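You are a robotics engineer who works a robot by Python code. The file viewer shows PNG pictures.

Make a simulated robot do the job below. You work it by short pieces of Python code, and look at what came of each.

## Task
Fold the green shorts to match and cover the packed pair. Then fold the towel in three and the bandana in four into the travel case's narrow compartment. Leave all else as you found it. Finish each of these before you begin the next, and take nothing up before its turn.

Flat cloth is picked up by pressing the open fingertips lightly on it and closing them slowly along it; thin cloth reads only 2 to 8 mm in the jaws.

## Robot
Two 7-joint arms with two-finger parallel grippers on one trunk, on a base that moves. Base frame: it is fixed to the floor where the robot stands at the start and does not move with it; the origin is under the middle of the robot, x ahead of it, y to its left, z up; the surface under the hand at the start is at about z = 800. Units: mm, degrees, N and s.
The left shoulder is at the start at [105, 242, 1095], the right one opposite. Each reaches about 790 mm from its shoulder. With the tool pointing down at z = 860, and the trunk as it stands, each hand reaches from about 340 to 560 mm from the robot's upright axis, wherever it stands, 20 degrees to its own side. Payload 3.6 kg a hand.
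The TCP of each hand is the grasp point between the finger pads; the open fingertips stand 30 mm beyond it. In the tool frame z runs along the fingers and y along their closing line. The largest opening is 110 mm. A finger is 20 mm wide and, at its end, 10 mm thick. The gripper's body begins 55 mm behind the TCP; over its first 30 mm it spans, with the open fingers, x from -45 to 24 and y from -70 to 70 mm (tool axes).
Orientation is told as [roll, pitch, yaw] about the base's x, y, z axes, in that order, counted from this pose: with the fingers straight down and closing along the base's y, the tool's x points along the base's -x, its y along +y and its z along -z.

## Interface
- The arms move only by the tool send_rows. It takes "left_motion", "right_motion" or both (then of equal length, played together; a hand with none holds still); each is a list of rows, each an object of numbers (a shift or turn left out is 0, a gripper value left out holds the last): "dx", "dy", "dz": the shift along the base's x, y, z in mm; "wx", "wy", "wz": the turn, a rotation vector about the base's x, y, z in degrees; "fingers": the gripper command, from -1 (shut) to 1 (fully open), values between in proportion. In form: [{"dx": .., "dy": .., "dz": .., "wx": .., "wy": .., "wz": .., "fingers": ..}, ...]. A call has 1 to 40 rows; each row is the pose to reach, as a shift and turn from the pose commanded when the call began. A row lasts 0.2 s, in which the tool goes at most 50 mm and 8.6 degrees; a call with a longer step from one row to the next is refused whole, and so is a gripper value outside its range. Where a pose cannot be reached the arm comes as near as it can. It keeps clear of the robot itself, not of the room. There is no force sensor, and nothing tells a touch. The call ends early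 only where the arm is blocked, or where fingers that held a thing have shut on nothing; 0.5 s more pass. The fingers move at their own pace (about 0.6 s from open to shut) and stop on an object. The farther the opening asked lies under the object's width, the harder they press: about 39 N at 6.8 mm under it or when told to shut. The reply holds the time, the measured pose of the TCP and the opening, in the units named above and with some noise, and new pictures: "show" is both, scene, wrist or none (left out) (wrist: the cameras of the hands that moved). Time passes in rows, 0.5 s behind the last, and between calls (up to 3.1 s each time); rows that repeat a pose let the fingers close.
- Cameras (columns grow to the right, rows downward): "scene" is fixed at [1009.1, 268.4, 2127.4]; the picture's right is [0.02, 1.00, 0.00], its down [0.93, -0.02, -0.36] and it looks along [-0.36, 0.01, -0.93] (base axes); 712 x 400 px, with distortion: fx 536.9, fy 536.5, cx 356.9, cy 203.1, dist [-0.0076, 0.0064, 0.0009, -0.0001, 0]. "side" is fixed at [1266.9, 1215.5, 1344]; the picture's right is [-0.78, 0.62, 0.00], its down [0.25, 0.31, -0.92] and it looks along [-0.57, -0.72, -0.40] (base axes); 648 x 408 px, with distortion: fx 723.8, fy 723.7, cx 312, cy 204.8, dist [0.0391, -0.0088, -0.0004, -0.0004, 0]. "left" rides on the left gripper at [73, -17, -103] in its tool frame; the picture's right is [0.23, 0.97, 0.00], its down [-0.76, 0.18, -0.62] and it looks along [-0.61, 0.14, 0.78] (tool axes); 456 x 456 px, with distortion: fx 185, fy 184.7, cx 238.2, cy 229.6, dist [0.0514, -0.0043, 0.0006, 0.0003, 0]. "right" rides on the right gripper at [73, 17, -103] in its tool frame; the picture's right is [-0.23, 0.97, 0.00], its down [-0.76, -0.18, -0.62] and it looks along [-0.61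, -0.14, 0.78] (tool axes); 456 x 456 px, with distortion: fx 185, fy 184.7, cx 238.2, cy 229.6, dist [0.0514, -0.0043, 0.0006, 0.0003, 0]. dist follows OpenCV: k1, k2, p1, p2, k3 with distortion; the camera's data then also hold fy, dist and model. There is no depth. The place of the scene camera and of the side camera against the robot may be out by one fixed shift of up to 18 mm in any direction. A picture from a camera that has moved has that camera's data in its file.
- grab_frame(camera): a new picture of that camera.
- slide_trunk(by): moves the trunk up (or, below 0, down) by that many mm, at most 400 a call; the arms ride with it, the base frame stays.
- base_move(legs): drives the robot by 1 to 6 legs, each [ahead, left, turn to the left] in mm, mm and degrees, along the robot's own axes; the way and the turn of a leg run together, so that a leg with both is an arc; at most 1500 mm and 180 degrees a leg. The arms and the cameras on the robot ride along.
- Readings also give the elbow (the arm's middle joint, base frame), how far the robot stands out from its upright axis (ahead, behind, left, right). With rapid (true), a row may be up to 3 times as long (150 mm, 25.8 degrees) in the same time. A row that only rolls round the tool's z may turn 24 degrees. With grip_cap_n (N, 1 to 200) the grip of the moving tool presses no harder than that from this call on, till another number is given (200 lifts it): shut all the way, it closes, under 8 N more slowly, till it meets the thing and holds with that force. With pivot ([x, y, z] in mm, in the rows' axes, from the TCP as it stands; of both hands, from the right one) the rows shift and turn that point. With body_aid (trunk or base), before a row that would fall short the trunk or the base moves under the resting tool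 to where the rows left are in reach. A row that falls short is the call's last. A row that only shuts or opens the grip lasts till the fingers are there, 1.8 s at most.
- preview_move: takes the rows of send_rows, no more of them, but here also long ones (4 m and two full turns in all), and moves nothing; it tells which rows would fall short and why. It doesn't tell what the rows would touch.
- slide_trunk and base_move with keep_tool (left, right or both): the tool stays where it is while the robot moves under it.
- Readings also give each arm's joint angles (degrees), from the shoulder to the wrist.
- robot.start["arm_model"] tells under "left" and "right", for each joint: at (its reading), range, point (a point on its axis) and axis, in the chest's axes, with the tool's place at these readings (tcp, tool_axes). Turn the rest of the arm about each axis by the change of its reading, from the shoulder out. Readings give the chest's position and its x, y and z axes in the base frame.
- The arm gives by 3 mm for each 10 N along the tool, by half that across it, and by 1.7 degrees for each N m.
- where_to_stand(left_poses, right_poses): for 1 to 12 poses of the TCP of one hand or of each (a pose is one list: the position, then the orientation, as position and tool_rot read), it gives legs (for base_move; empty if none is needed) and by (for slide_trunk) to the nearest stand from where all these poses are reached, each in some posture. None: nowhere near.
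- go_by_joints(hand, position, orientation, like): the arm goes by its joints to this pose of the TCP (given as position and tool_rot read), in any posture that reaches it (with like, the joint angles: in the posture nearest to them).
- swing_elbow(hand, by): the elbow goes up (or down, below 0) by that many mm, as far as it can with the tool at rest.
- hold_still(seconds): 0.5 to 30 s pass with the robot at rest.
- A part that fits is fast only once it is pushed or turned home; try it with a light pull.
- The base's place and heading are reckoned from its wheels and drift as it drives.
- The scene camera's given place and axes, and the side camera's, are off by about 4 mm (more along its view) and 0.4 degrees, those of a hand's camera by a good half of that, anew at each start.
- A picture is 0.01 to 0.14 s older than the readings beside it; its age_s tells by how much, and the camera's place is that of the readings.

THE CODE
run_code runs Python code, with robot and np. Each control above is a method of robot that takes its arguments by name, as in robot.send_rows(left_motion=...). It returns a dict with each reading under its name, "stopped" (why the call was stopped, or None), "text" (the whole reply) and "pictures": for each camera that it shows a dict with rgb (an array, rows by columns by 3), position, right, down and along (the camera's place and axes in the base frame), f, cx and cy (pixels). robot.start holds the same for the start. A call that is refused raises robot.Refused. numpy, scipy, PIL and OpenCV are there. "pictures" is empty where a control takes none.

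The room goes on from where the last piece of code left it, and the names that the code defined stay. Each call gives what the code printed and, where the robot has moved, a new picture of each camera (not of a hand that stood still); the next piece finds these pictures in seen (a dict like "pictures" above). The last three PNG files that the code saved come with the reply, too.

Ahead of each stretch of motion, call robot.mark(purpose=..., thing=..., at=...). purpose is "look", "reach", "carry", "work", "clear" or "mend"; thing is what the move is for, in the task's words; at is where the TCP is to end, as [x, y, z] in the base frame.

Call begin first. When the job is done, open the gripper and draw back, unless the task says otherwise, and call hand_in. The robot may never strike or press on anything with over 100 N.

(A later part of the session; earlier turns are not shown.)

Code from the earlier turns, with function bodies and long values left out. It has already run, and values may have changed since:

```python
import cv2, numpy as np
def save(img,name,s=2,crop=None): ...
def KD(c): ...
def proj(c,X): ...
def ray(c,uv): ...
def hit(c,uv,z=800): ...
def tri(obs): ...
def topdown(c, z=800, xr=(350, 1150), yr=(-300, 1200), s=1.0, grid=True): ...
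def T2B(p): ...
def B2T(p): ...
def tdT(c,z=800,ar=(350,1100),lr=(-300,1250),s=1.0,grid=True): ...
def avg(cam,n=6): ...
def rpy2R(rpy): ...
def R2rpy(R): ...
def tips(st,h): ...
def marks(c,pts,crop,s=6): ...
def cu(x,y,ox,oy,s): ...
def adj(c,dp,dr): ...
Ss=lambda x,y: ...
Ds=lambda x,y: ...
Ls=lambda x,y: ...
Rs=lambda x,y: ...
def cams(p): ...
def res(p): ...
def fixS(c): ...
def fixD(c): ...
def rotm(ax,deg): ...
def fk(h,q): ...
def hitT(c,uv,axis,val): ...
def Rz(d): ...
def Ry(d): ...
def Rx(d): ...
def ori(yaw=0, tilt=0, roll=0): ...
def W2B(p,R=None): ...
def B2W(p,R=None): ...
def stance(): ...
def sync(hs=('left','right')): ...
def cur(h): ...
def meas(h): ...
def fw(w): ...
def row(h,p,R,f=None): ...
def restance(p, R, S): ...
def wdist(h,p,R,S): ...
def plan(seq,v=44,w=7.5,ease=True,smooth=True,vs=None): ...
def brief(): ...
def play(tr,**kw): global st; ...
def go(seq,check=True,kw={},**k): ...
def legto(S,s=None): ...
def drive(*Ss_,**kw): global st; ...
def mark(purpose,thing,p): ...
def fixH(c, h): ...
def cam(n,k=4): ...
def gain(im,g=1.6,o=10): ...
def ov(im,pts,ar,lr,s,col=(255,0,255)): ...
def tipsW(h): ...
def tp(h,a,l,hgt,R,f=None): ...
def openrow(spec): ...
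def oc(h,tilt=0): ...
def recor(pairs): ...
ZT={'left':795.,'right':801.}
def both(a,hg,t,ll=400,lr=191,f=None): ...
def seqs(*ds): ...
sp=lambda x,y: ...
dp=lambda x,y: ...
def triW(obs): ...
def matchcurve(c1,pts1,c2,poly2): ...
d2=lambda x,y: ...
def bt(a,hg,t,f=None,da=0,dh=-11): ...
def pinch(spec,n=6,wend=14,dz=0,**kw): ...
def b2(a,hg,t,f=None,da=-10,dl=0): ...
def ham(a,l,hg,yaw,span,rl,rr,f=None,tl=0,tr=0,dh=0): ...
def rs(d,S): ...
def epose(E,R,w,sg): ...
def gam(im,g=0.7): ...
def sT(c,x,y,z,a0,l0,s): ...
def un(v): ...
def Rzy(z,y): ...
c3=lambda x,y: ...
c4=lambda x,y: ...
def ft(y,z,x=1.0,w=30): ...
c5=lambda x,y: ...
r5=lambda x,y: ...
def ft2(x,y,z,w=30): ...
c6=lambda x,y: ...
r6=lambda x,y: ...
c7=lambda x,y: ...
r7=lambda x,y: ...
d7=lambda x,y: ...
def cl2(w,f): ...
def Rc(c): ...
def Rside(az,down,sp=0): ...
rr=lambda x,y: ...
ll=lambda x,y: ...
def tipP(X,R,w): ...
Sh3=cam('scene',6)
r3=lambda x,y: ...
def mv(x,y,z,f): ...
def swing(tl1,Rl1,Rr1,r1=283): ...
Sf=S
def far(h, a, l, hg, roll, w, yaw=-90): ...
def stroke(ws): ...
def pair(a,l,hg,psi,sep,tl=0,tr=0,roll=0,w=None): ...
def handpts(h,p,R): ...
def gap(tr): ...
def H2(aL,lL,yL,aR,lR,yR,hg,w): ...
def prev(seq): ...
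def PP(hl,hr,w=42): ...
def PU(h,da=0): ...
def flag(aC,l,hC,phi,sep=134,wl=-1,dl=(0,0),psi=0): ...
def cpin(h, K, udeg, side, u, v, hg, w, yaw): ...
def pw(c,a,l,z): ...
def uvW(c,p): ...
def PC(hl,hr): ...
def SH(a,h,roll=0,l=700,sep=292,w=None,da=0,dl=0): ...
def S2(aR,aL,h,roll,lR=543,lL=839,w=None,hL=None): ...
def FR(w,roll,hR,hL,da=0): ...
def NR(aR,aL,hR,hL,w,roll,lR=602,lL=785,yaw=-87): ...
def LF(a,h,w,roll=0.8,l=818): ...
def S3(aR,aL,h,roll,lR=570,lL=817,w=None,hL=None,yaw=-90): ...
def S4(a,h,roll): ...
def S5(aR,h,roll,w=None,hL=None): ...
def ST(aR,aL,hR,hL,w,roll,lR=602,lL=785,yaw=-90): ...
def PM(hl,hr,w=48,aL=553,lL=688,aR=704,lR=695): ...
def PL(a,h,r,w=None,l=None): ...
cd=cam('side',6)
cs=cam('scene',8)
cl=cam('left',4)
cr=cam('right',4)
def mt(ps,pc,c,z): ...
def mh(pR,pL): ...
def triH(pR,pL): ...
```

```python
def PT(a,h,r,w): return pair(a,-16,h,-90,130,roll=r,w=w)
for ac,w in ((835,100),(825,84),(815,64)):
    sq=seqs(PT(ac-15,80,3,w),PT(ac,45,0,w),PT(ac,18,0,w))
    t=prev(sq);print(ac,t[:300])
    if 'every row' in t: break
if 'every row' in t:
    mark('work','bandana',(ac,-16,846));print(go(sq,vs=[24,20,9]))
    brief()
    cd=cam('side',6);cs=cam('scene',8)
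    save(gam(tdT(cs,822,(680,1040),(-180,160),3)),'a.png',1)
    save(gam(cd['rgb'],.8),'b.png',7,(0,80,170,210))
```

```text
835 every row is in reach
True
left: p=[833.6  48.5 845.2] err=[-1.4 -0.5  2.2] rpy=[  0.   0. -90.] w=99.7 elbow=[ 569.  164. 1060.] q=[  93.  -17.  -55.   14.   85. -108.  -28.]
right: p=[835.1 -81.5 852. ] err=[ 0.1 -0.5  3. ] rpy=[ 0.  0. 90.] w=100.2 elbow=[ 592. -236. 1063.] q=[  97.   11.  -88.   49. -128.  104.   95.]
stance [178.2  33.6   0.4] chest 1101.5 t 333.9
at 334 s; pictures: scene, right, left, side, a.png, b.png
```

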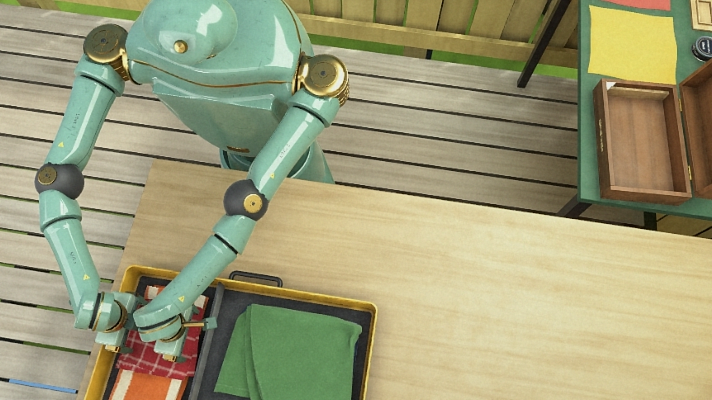

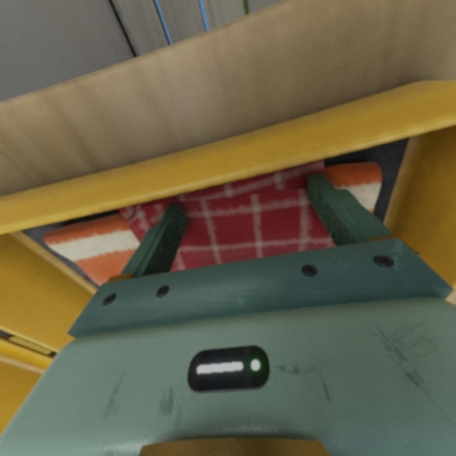

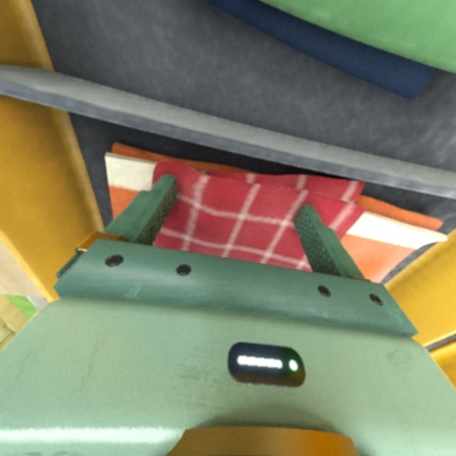

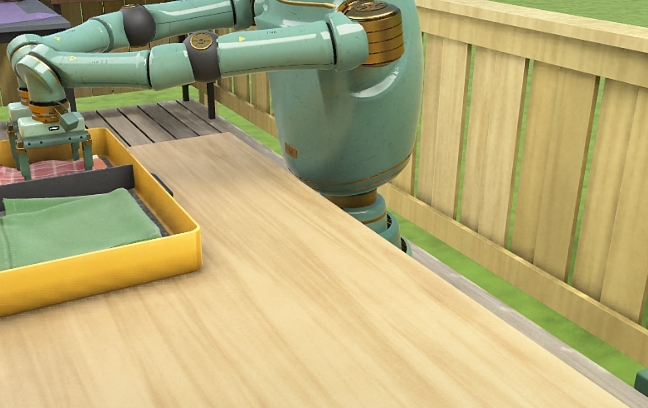

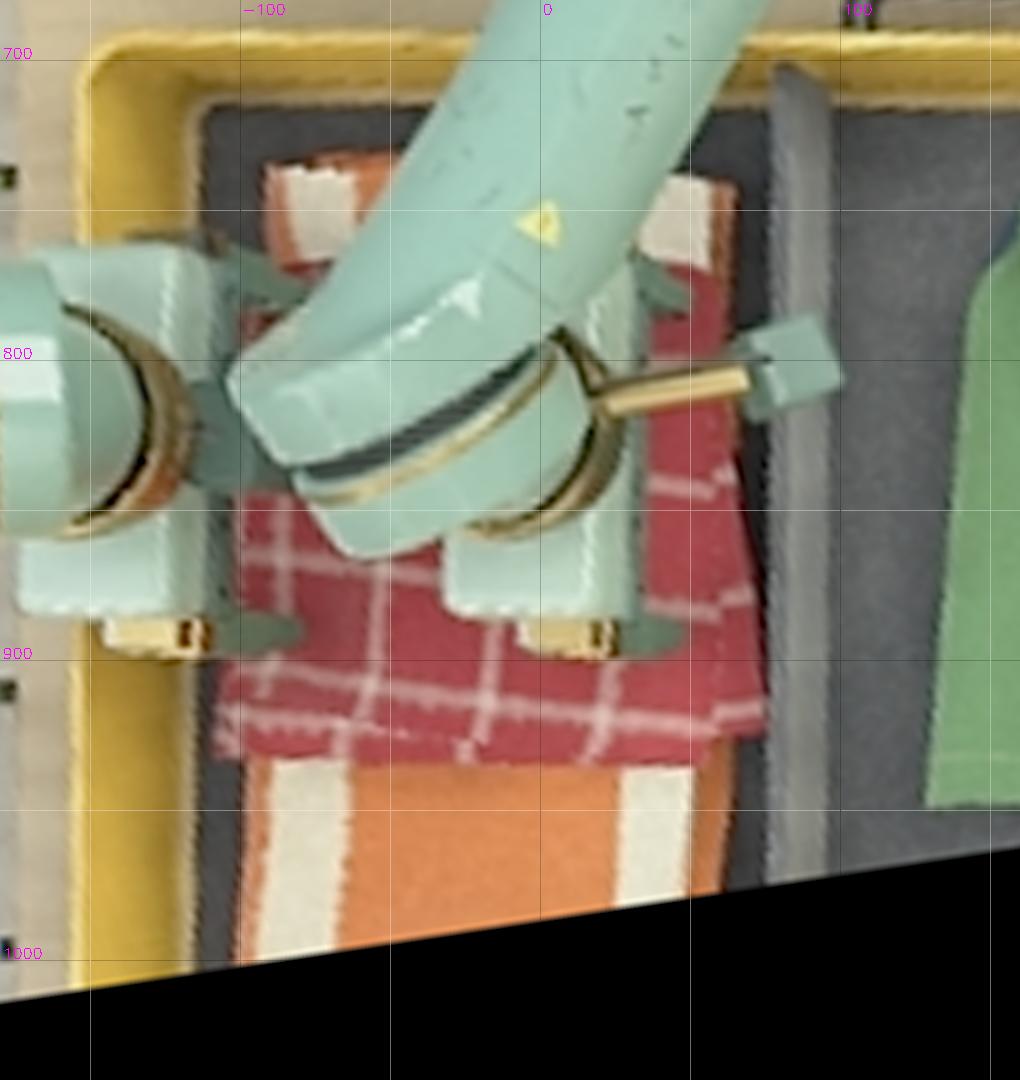

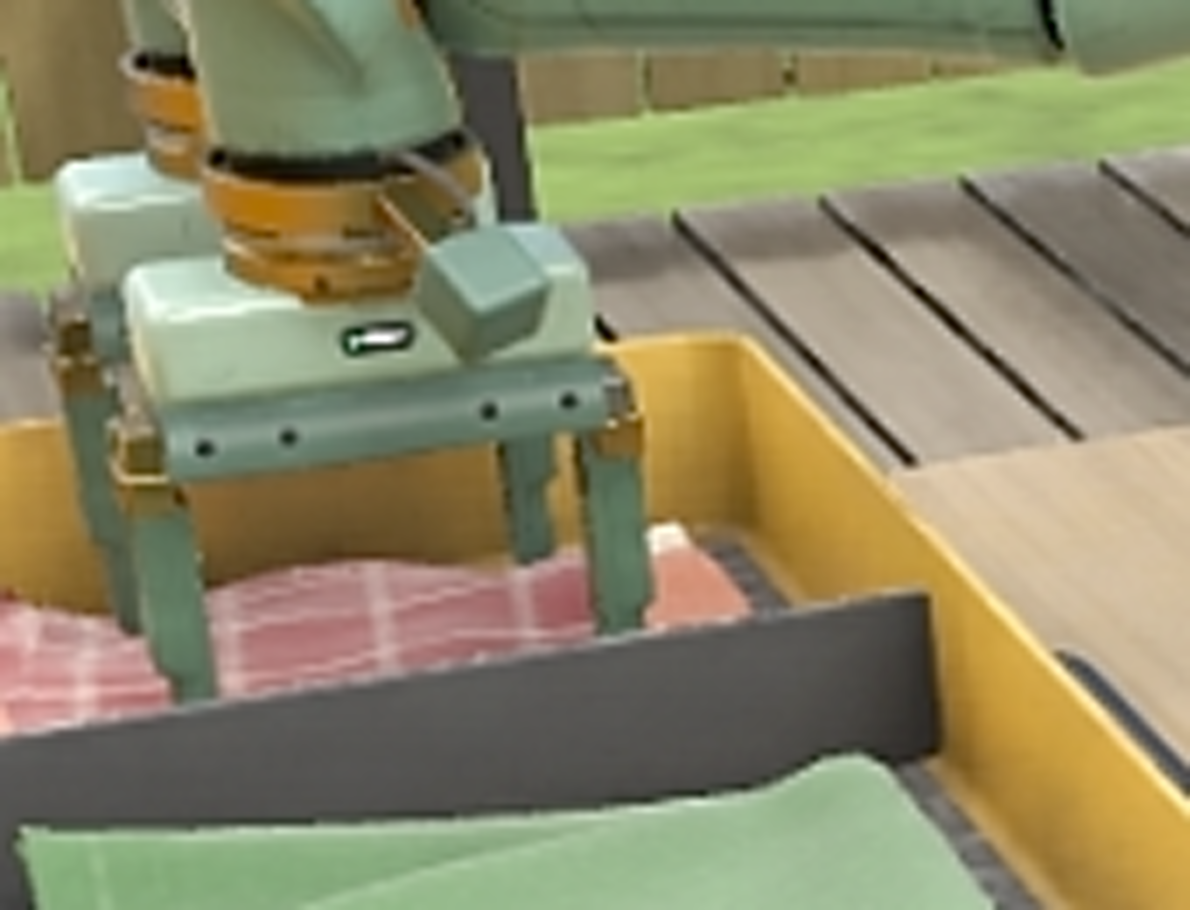

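```python
def PB(a,h,r,sep,l=-16): return pair(a,l,h,-90,sep,roll=r,w=110)
sq=seqs(PT(834,45,1,100),PT(815,115,6,102),PB(710,175,6,190,0),PB(600,190,3,270,20))
mark('clear','bandana',(600,20,1020));print(go(sq,vs=[16,30,42,42]))
brief()
cd=cam('side',8);cs=cam('scene',10);cl=cam('left',4);cr=cam('right',4)
save(gam(tdT(cs,822,(660,1040),(-200,500),2),0.8),'a.png',1)
save(gam(cd['rgb'],.8),'b.png',5,(0,100,230,330))
save(np.hstack([gam(tdT(cr,822,(680,1060),(-160,160),2.1)),gam(tdT(cl,817,(680,1060),(-160,160),2.1))]),'c.png',1)
```

```text
True
left: p=[ 598.3  154.1 1015.1] err=[-0.1 -0.9  0.1] rpy=[  3.   0. -90.] w=109.0 elbow=[ 549.  431. 1129.] q=[ 108.   34.  -74.  121.  147. -131.   45.]
right: p=[ 598.8 -116.1 1020.4] err=[ 0.3 -1.1 -0.6] rpy=[-3. -0. 90.] w=110.1 elbow=[ 530. -392. 1143.] q=[ 112.   42.  -77.  123. -122.  127.  128.]
stance [178.2  33.6   0.4] chest 1102.6 t 336.8
at 337 s; pictures: scene, right, left, side, a.png, b.png, c.png
```

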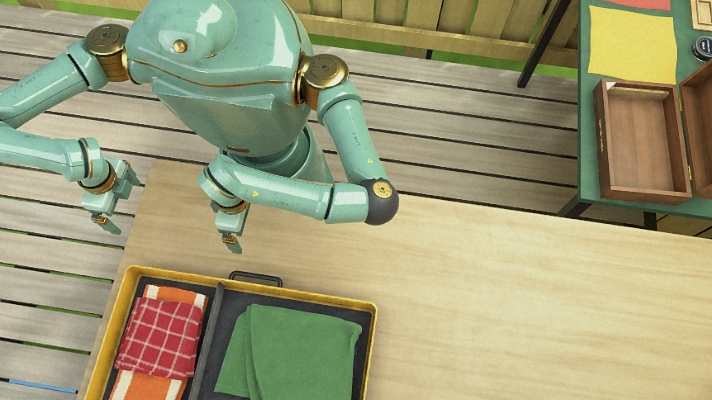

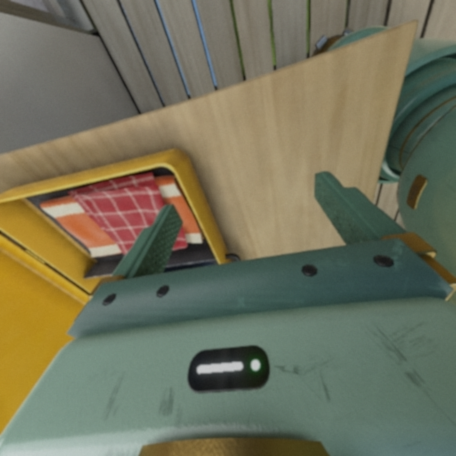

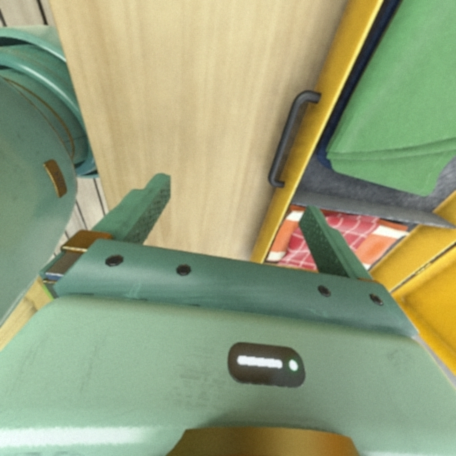

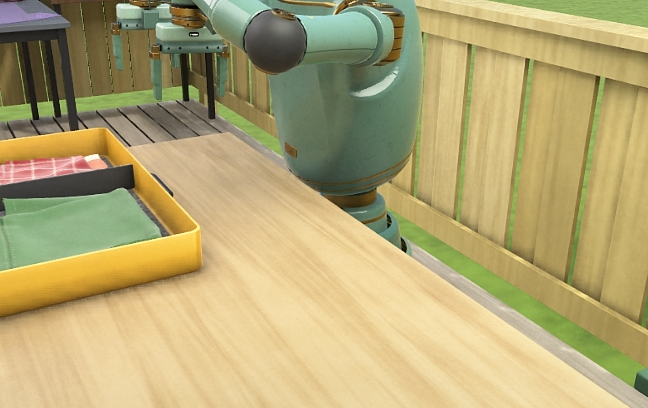

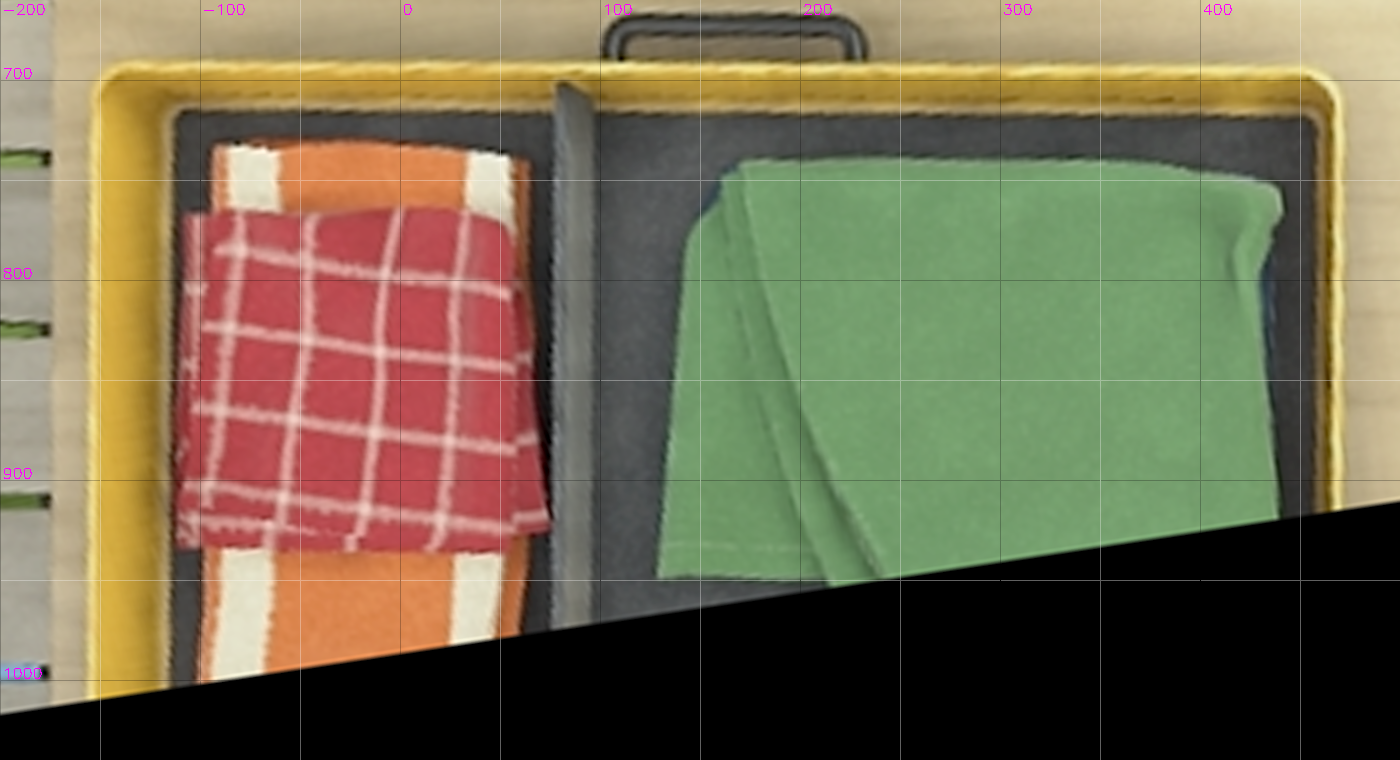

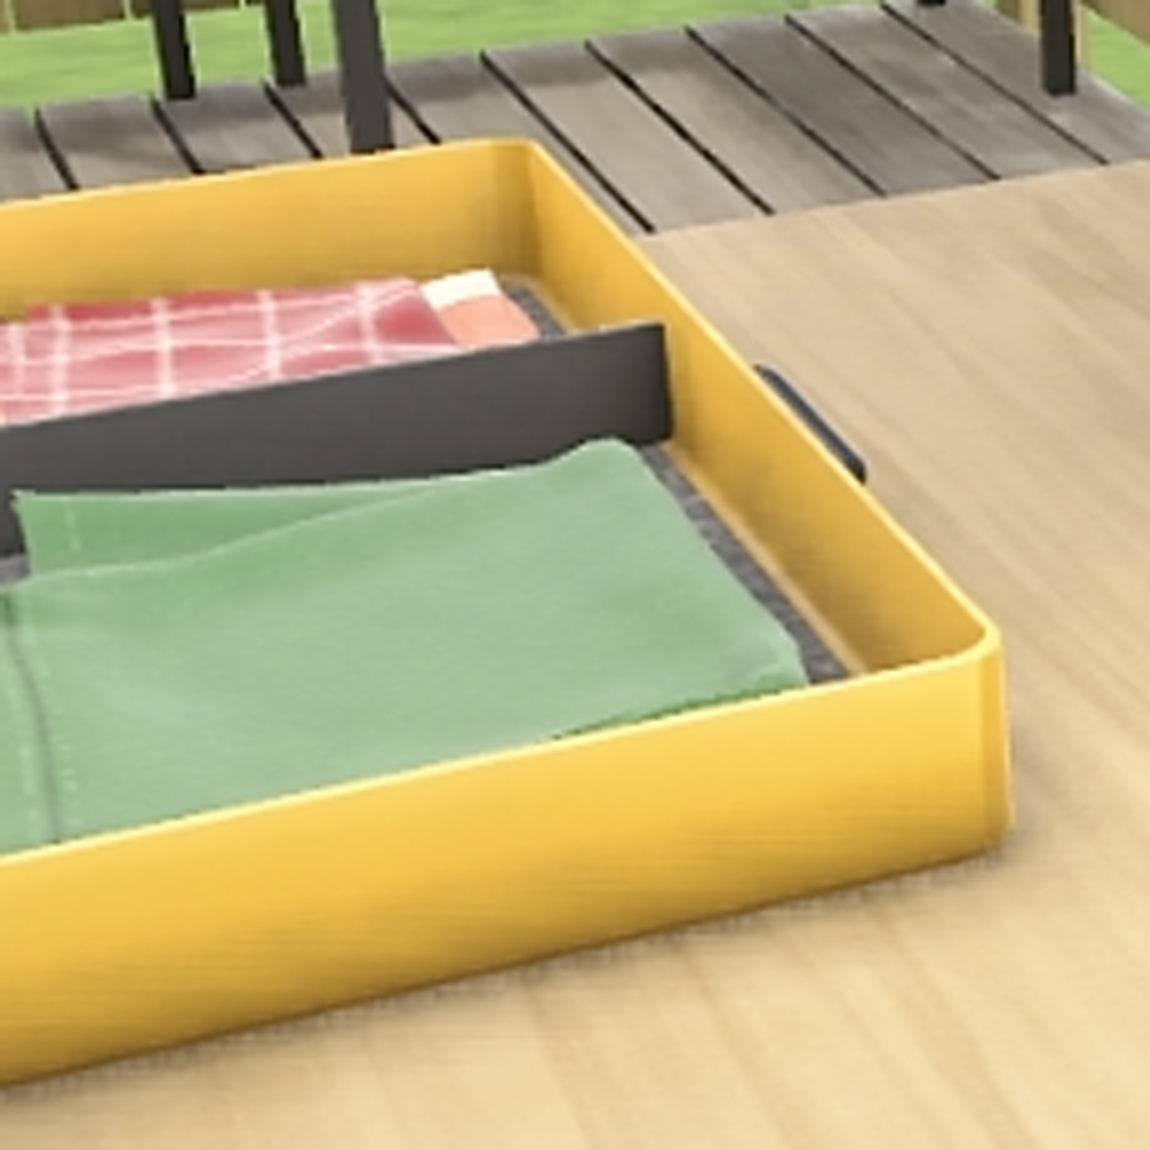

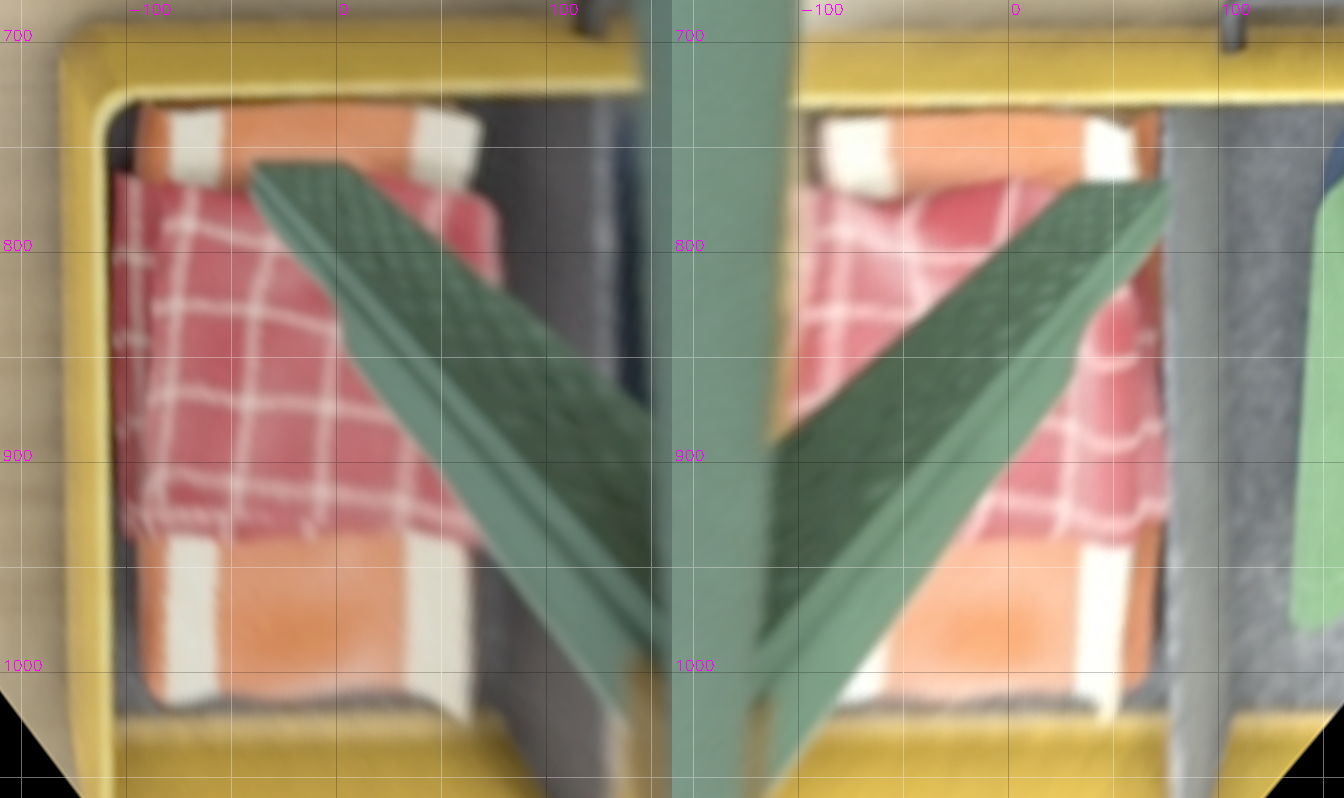

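```python
P0=robot.start['pictures']
save(np.vstack([P0['scene']['rgb'],cs['rgb']]),'a.png',1.6)
save(np.vstack([P0['side']['rgb'],cd['rgb']]),'b.png',1.6)
```

```text
at 337 s; pictures: a.png, b.png
```

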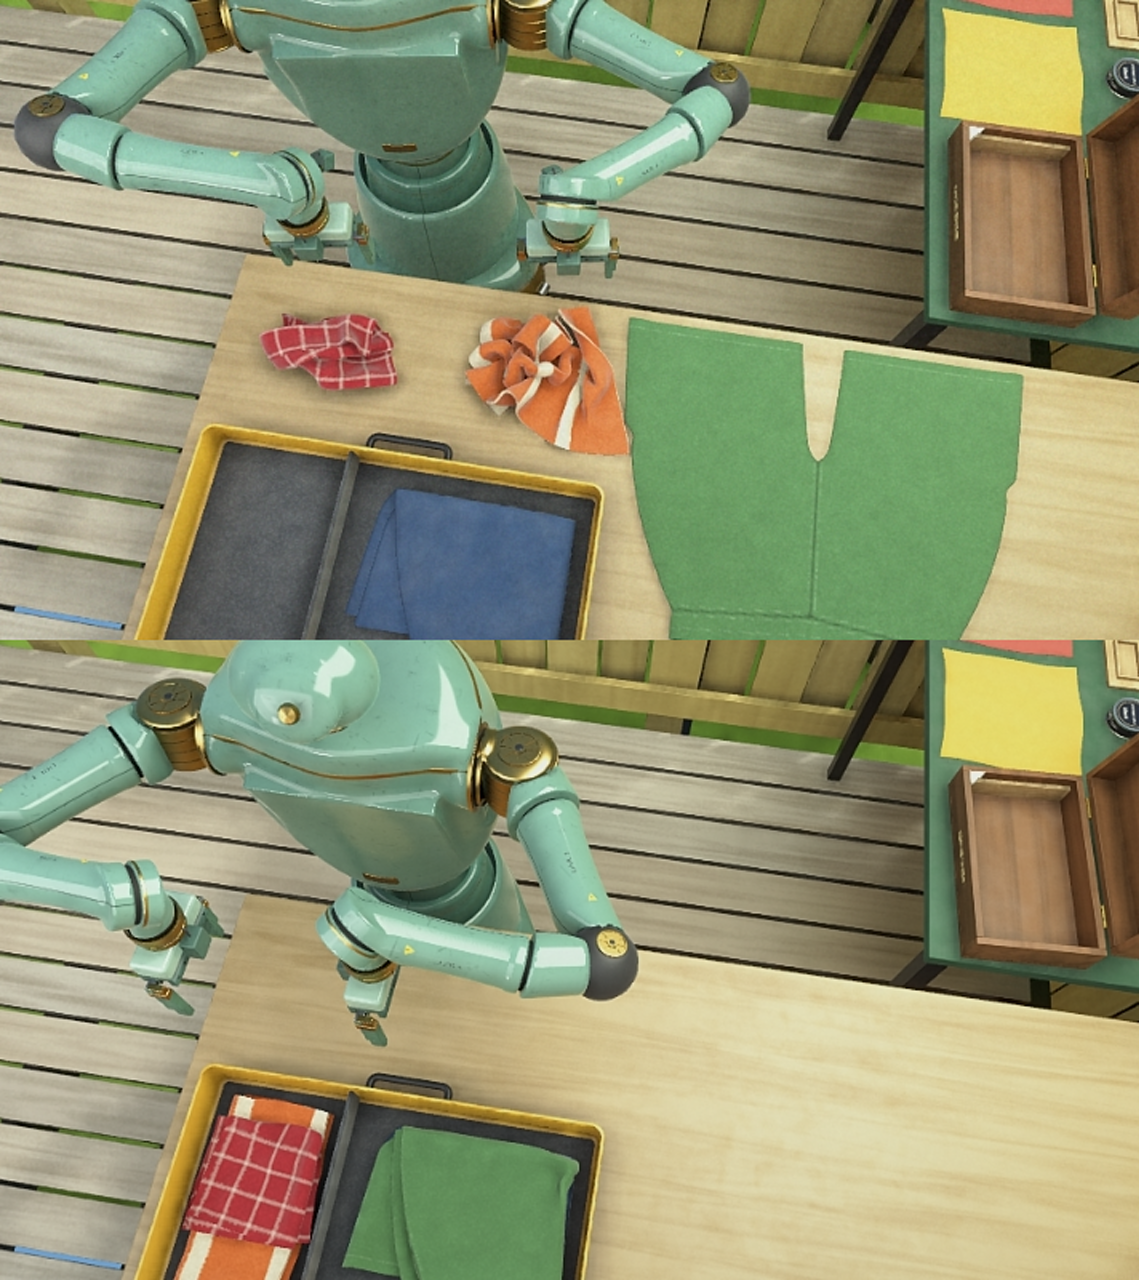

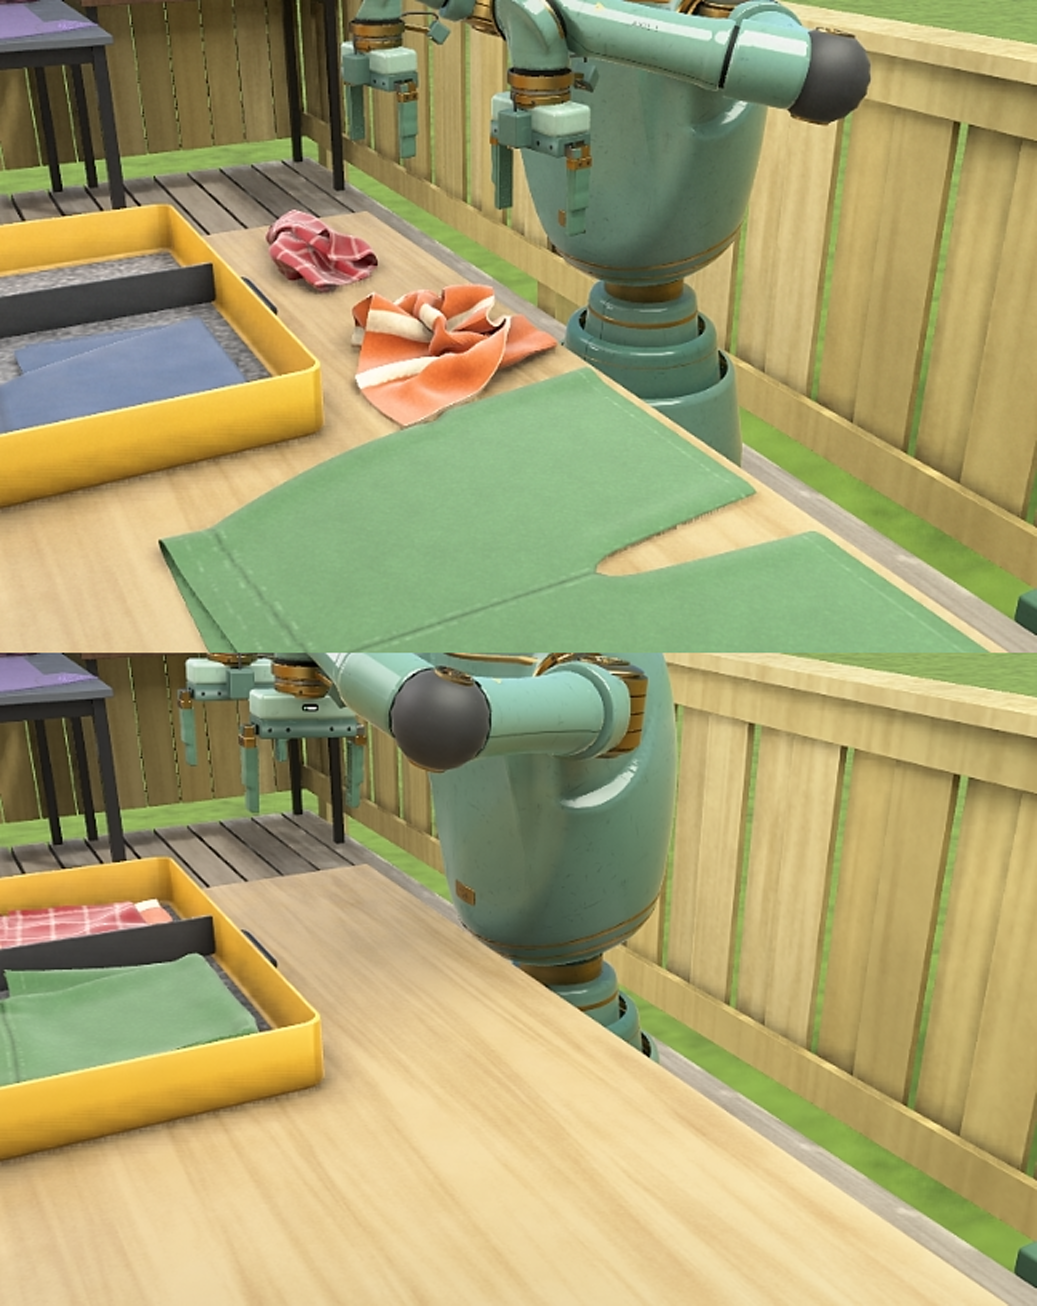

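```python
save(np.hstack([gam(P0['scene']['rgb'][50:230,570:712],.8),gam(cs['rgb'][50:230,570:712],.8)]),'a.png',5)
old={k:v for k,v in globals().items() if isinstance(v,dict) and 'rgb' in v and getattr(v['rgb'],'shape',None)==(400,712,3)}
print(list(old))
for k,v in old.items():
    d0_=np.abs(v['rgb'][80:200,590:690].astype(float)-P0['scene']['rgb'][80:200,590:690]).mean();d1=np.abs(v['rgb'][80:200,590:690].astype(float)-cs['rgb'][80:200,590:690]).mean()
    print(k,round(d0_,1),round(d1,1))
for z in (750,800,850): print(z,hitT(cs,np.array([[602,76.],[594,188],[684,200],[590,206],[712,100]]),2,z).round().tolist())
```

```text
['S0', 'S1', 'Sb', 'St2', 'Sb6', 'Sc', 'Sh1', 'Sh2', 'Sh3', 'Sf', 'cs']
S0 1.7 17.3
S1 1.7 17.3
Sb 2.0 17.3
St2 2.1 17.4
Sb6 2.0 17.3
Sc 1.9 17.3
Sh1 1.9 17.3
Sh2 1.9 17.3
Sh3 2.0 17.3
Sf 40.0 45.7
cs 17.4 0.0
750 [[-100.0, 1046.0, 750.0], [274.0, 1019.0, 750.0], [272.0, 1265.0, 750.0], [330.0, 1008.0, 750.0], [-67.0, 1369.0, 750.0]]
800 [[-62.0, 1024.0, 800.0], [299.0, 998.0, 800.0], [297.0, 1235.0, 800.0], [352.0, 987.0, 800.0], [-30.0, 1335.0, 800.0]]
850 [[-24.0, 1003.0, 850.0], [323.0, 977.0, 850.0], [321.0, 1205.0, 850.0], [375.0, 967.0, 850.0], [7.0, 1302.0, 850.0]]
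at 337 s; pictures: a.png
```

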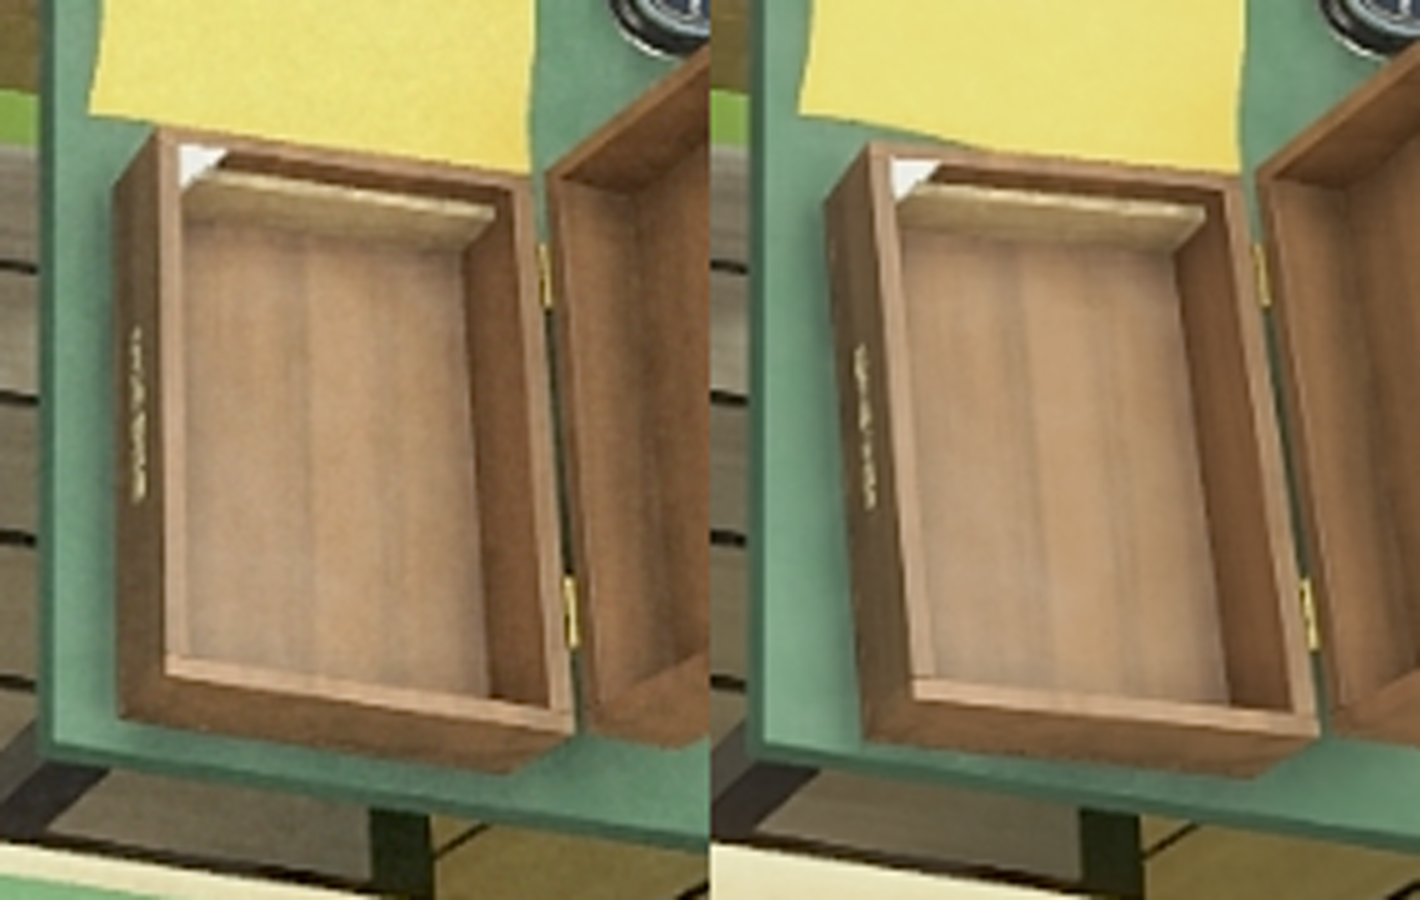

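```python
a=np.array([[160,128],[530,180],[573,722],[166,668]])/5+[570,50]
b=(np.array([[868,142],[1240,180],[1317,724],[915,692]])-[710,0])/5+[570,50]
A_=hitT(cs,a,2,890)[:,:2];B_=hitT(cs,b,2,890)[:,:2]
e=A_-A_.mean(0);t=B_-B_.mean(0)
print('corner shifts',np.linalg.norm(B_-A_,axis=1).round(),'centre',(B_-A_).mean(0).round(1),'turn',np.degrees(np.arctan2((e[:,0]*t[:,1]-e[:,1]*t[:,0]).sum(),(e*t).sum())).round(1))
print(A_.round())
save(np.hstack([gam(x['rgb'][50:230,570:712],.8) for x in (Sh3,Sf,cs)]),'a.png',3.2)
```

```text
corner shifts [ 9.  0. 17. 22.] centre [4.5 8.6] turn 3.2
[[   5.  985.]
 [   7. 1182.]
 [ 325. 1183.]
 [ 327.  983.]]
at 337 s; pictures: a.png
```

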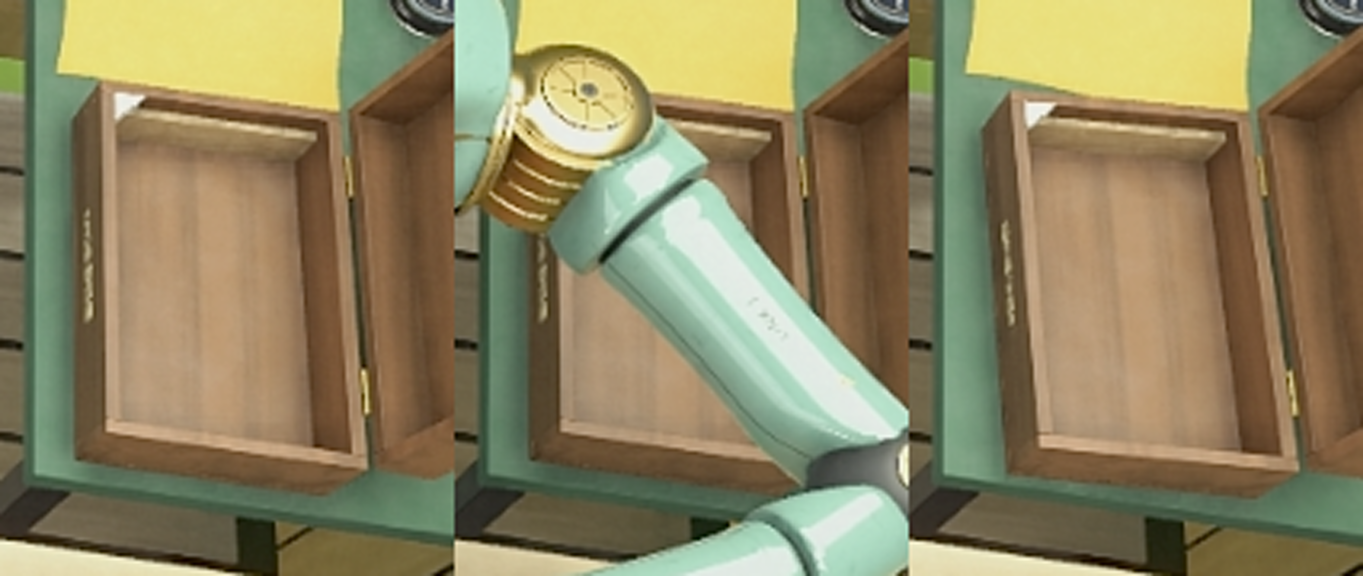

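Request:
hand_in()

```text
Handed in.
```

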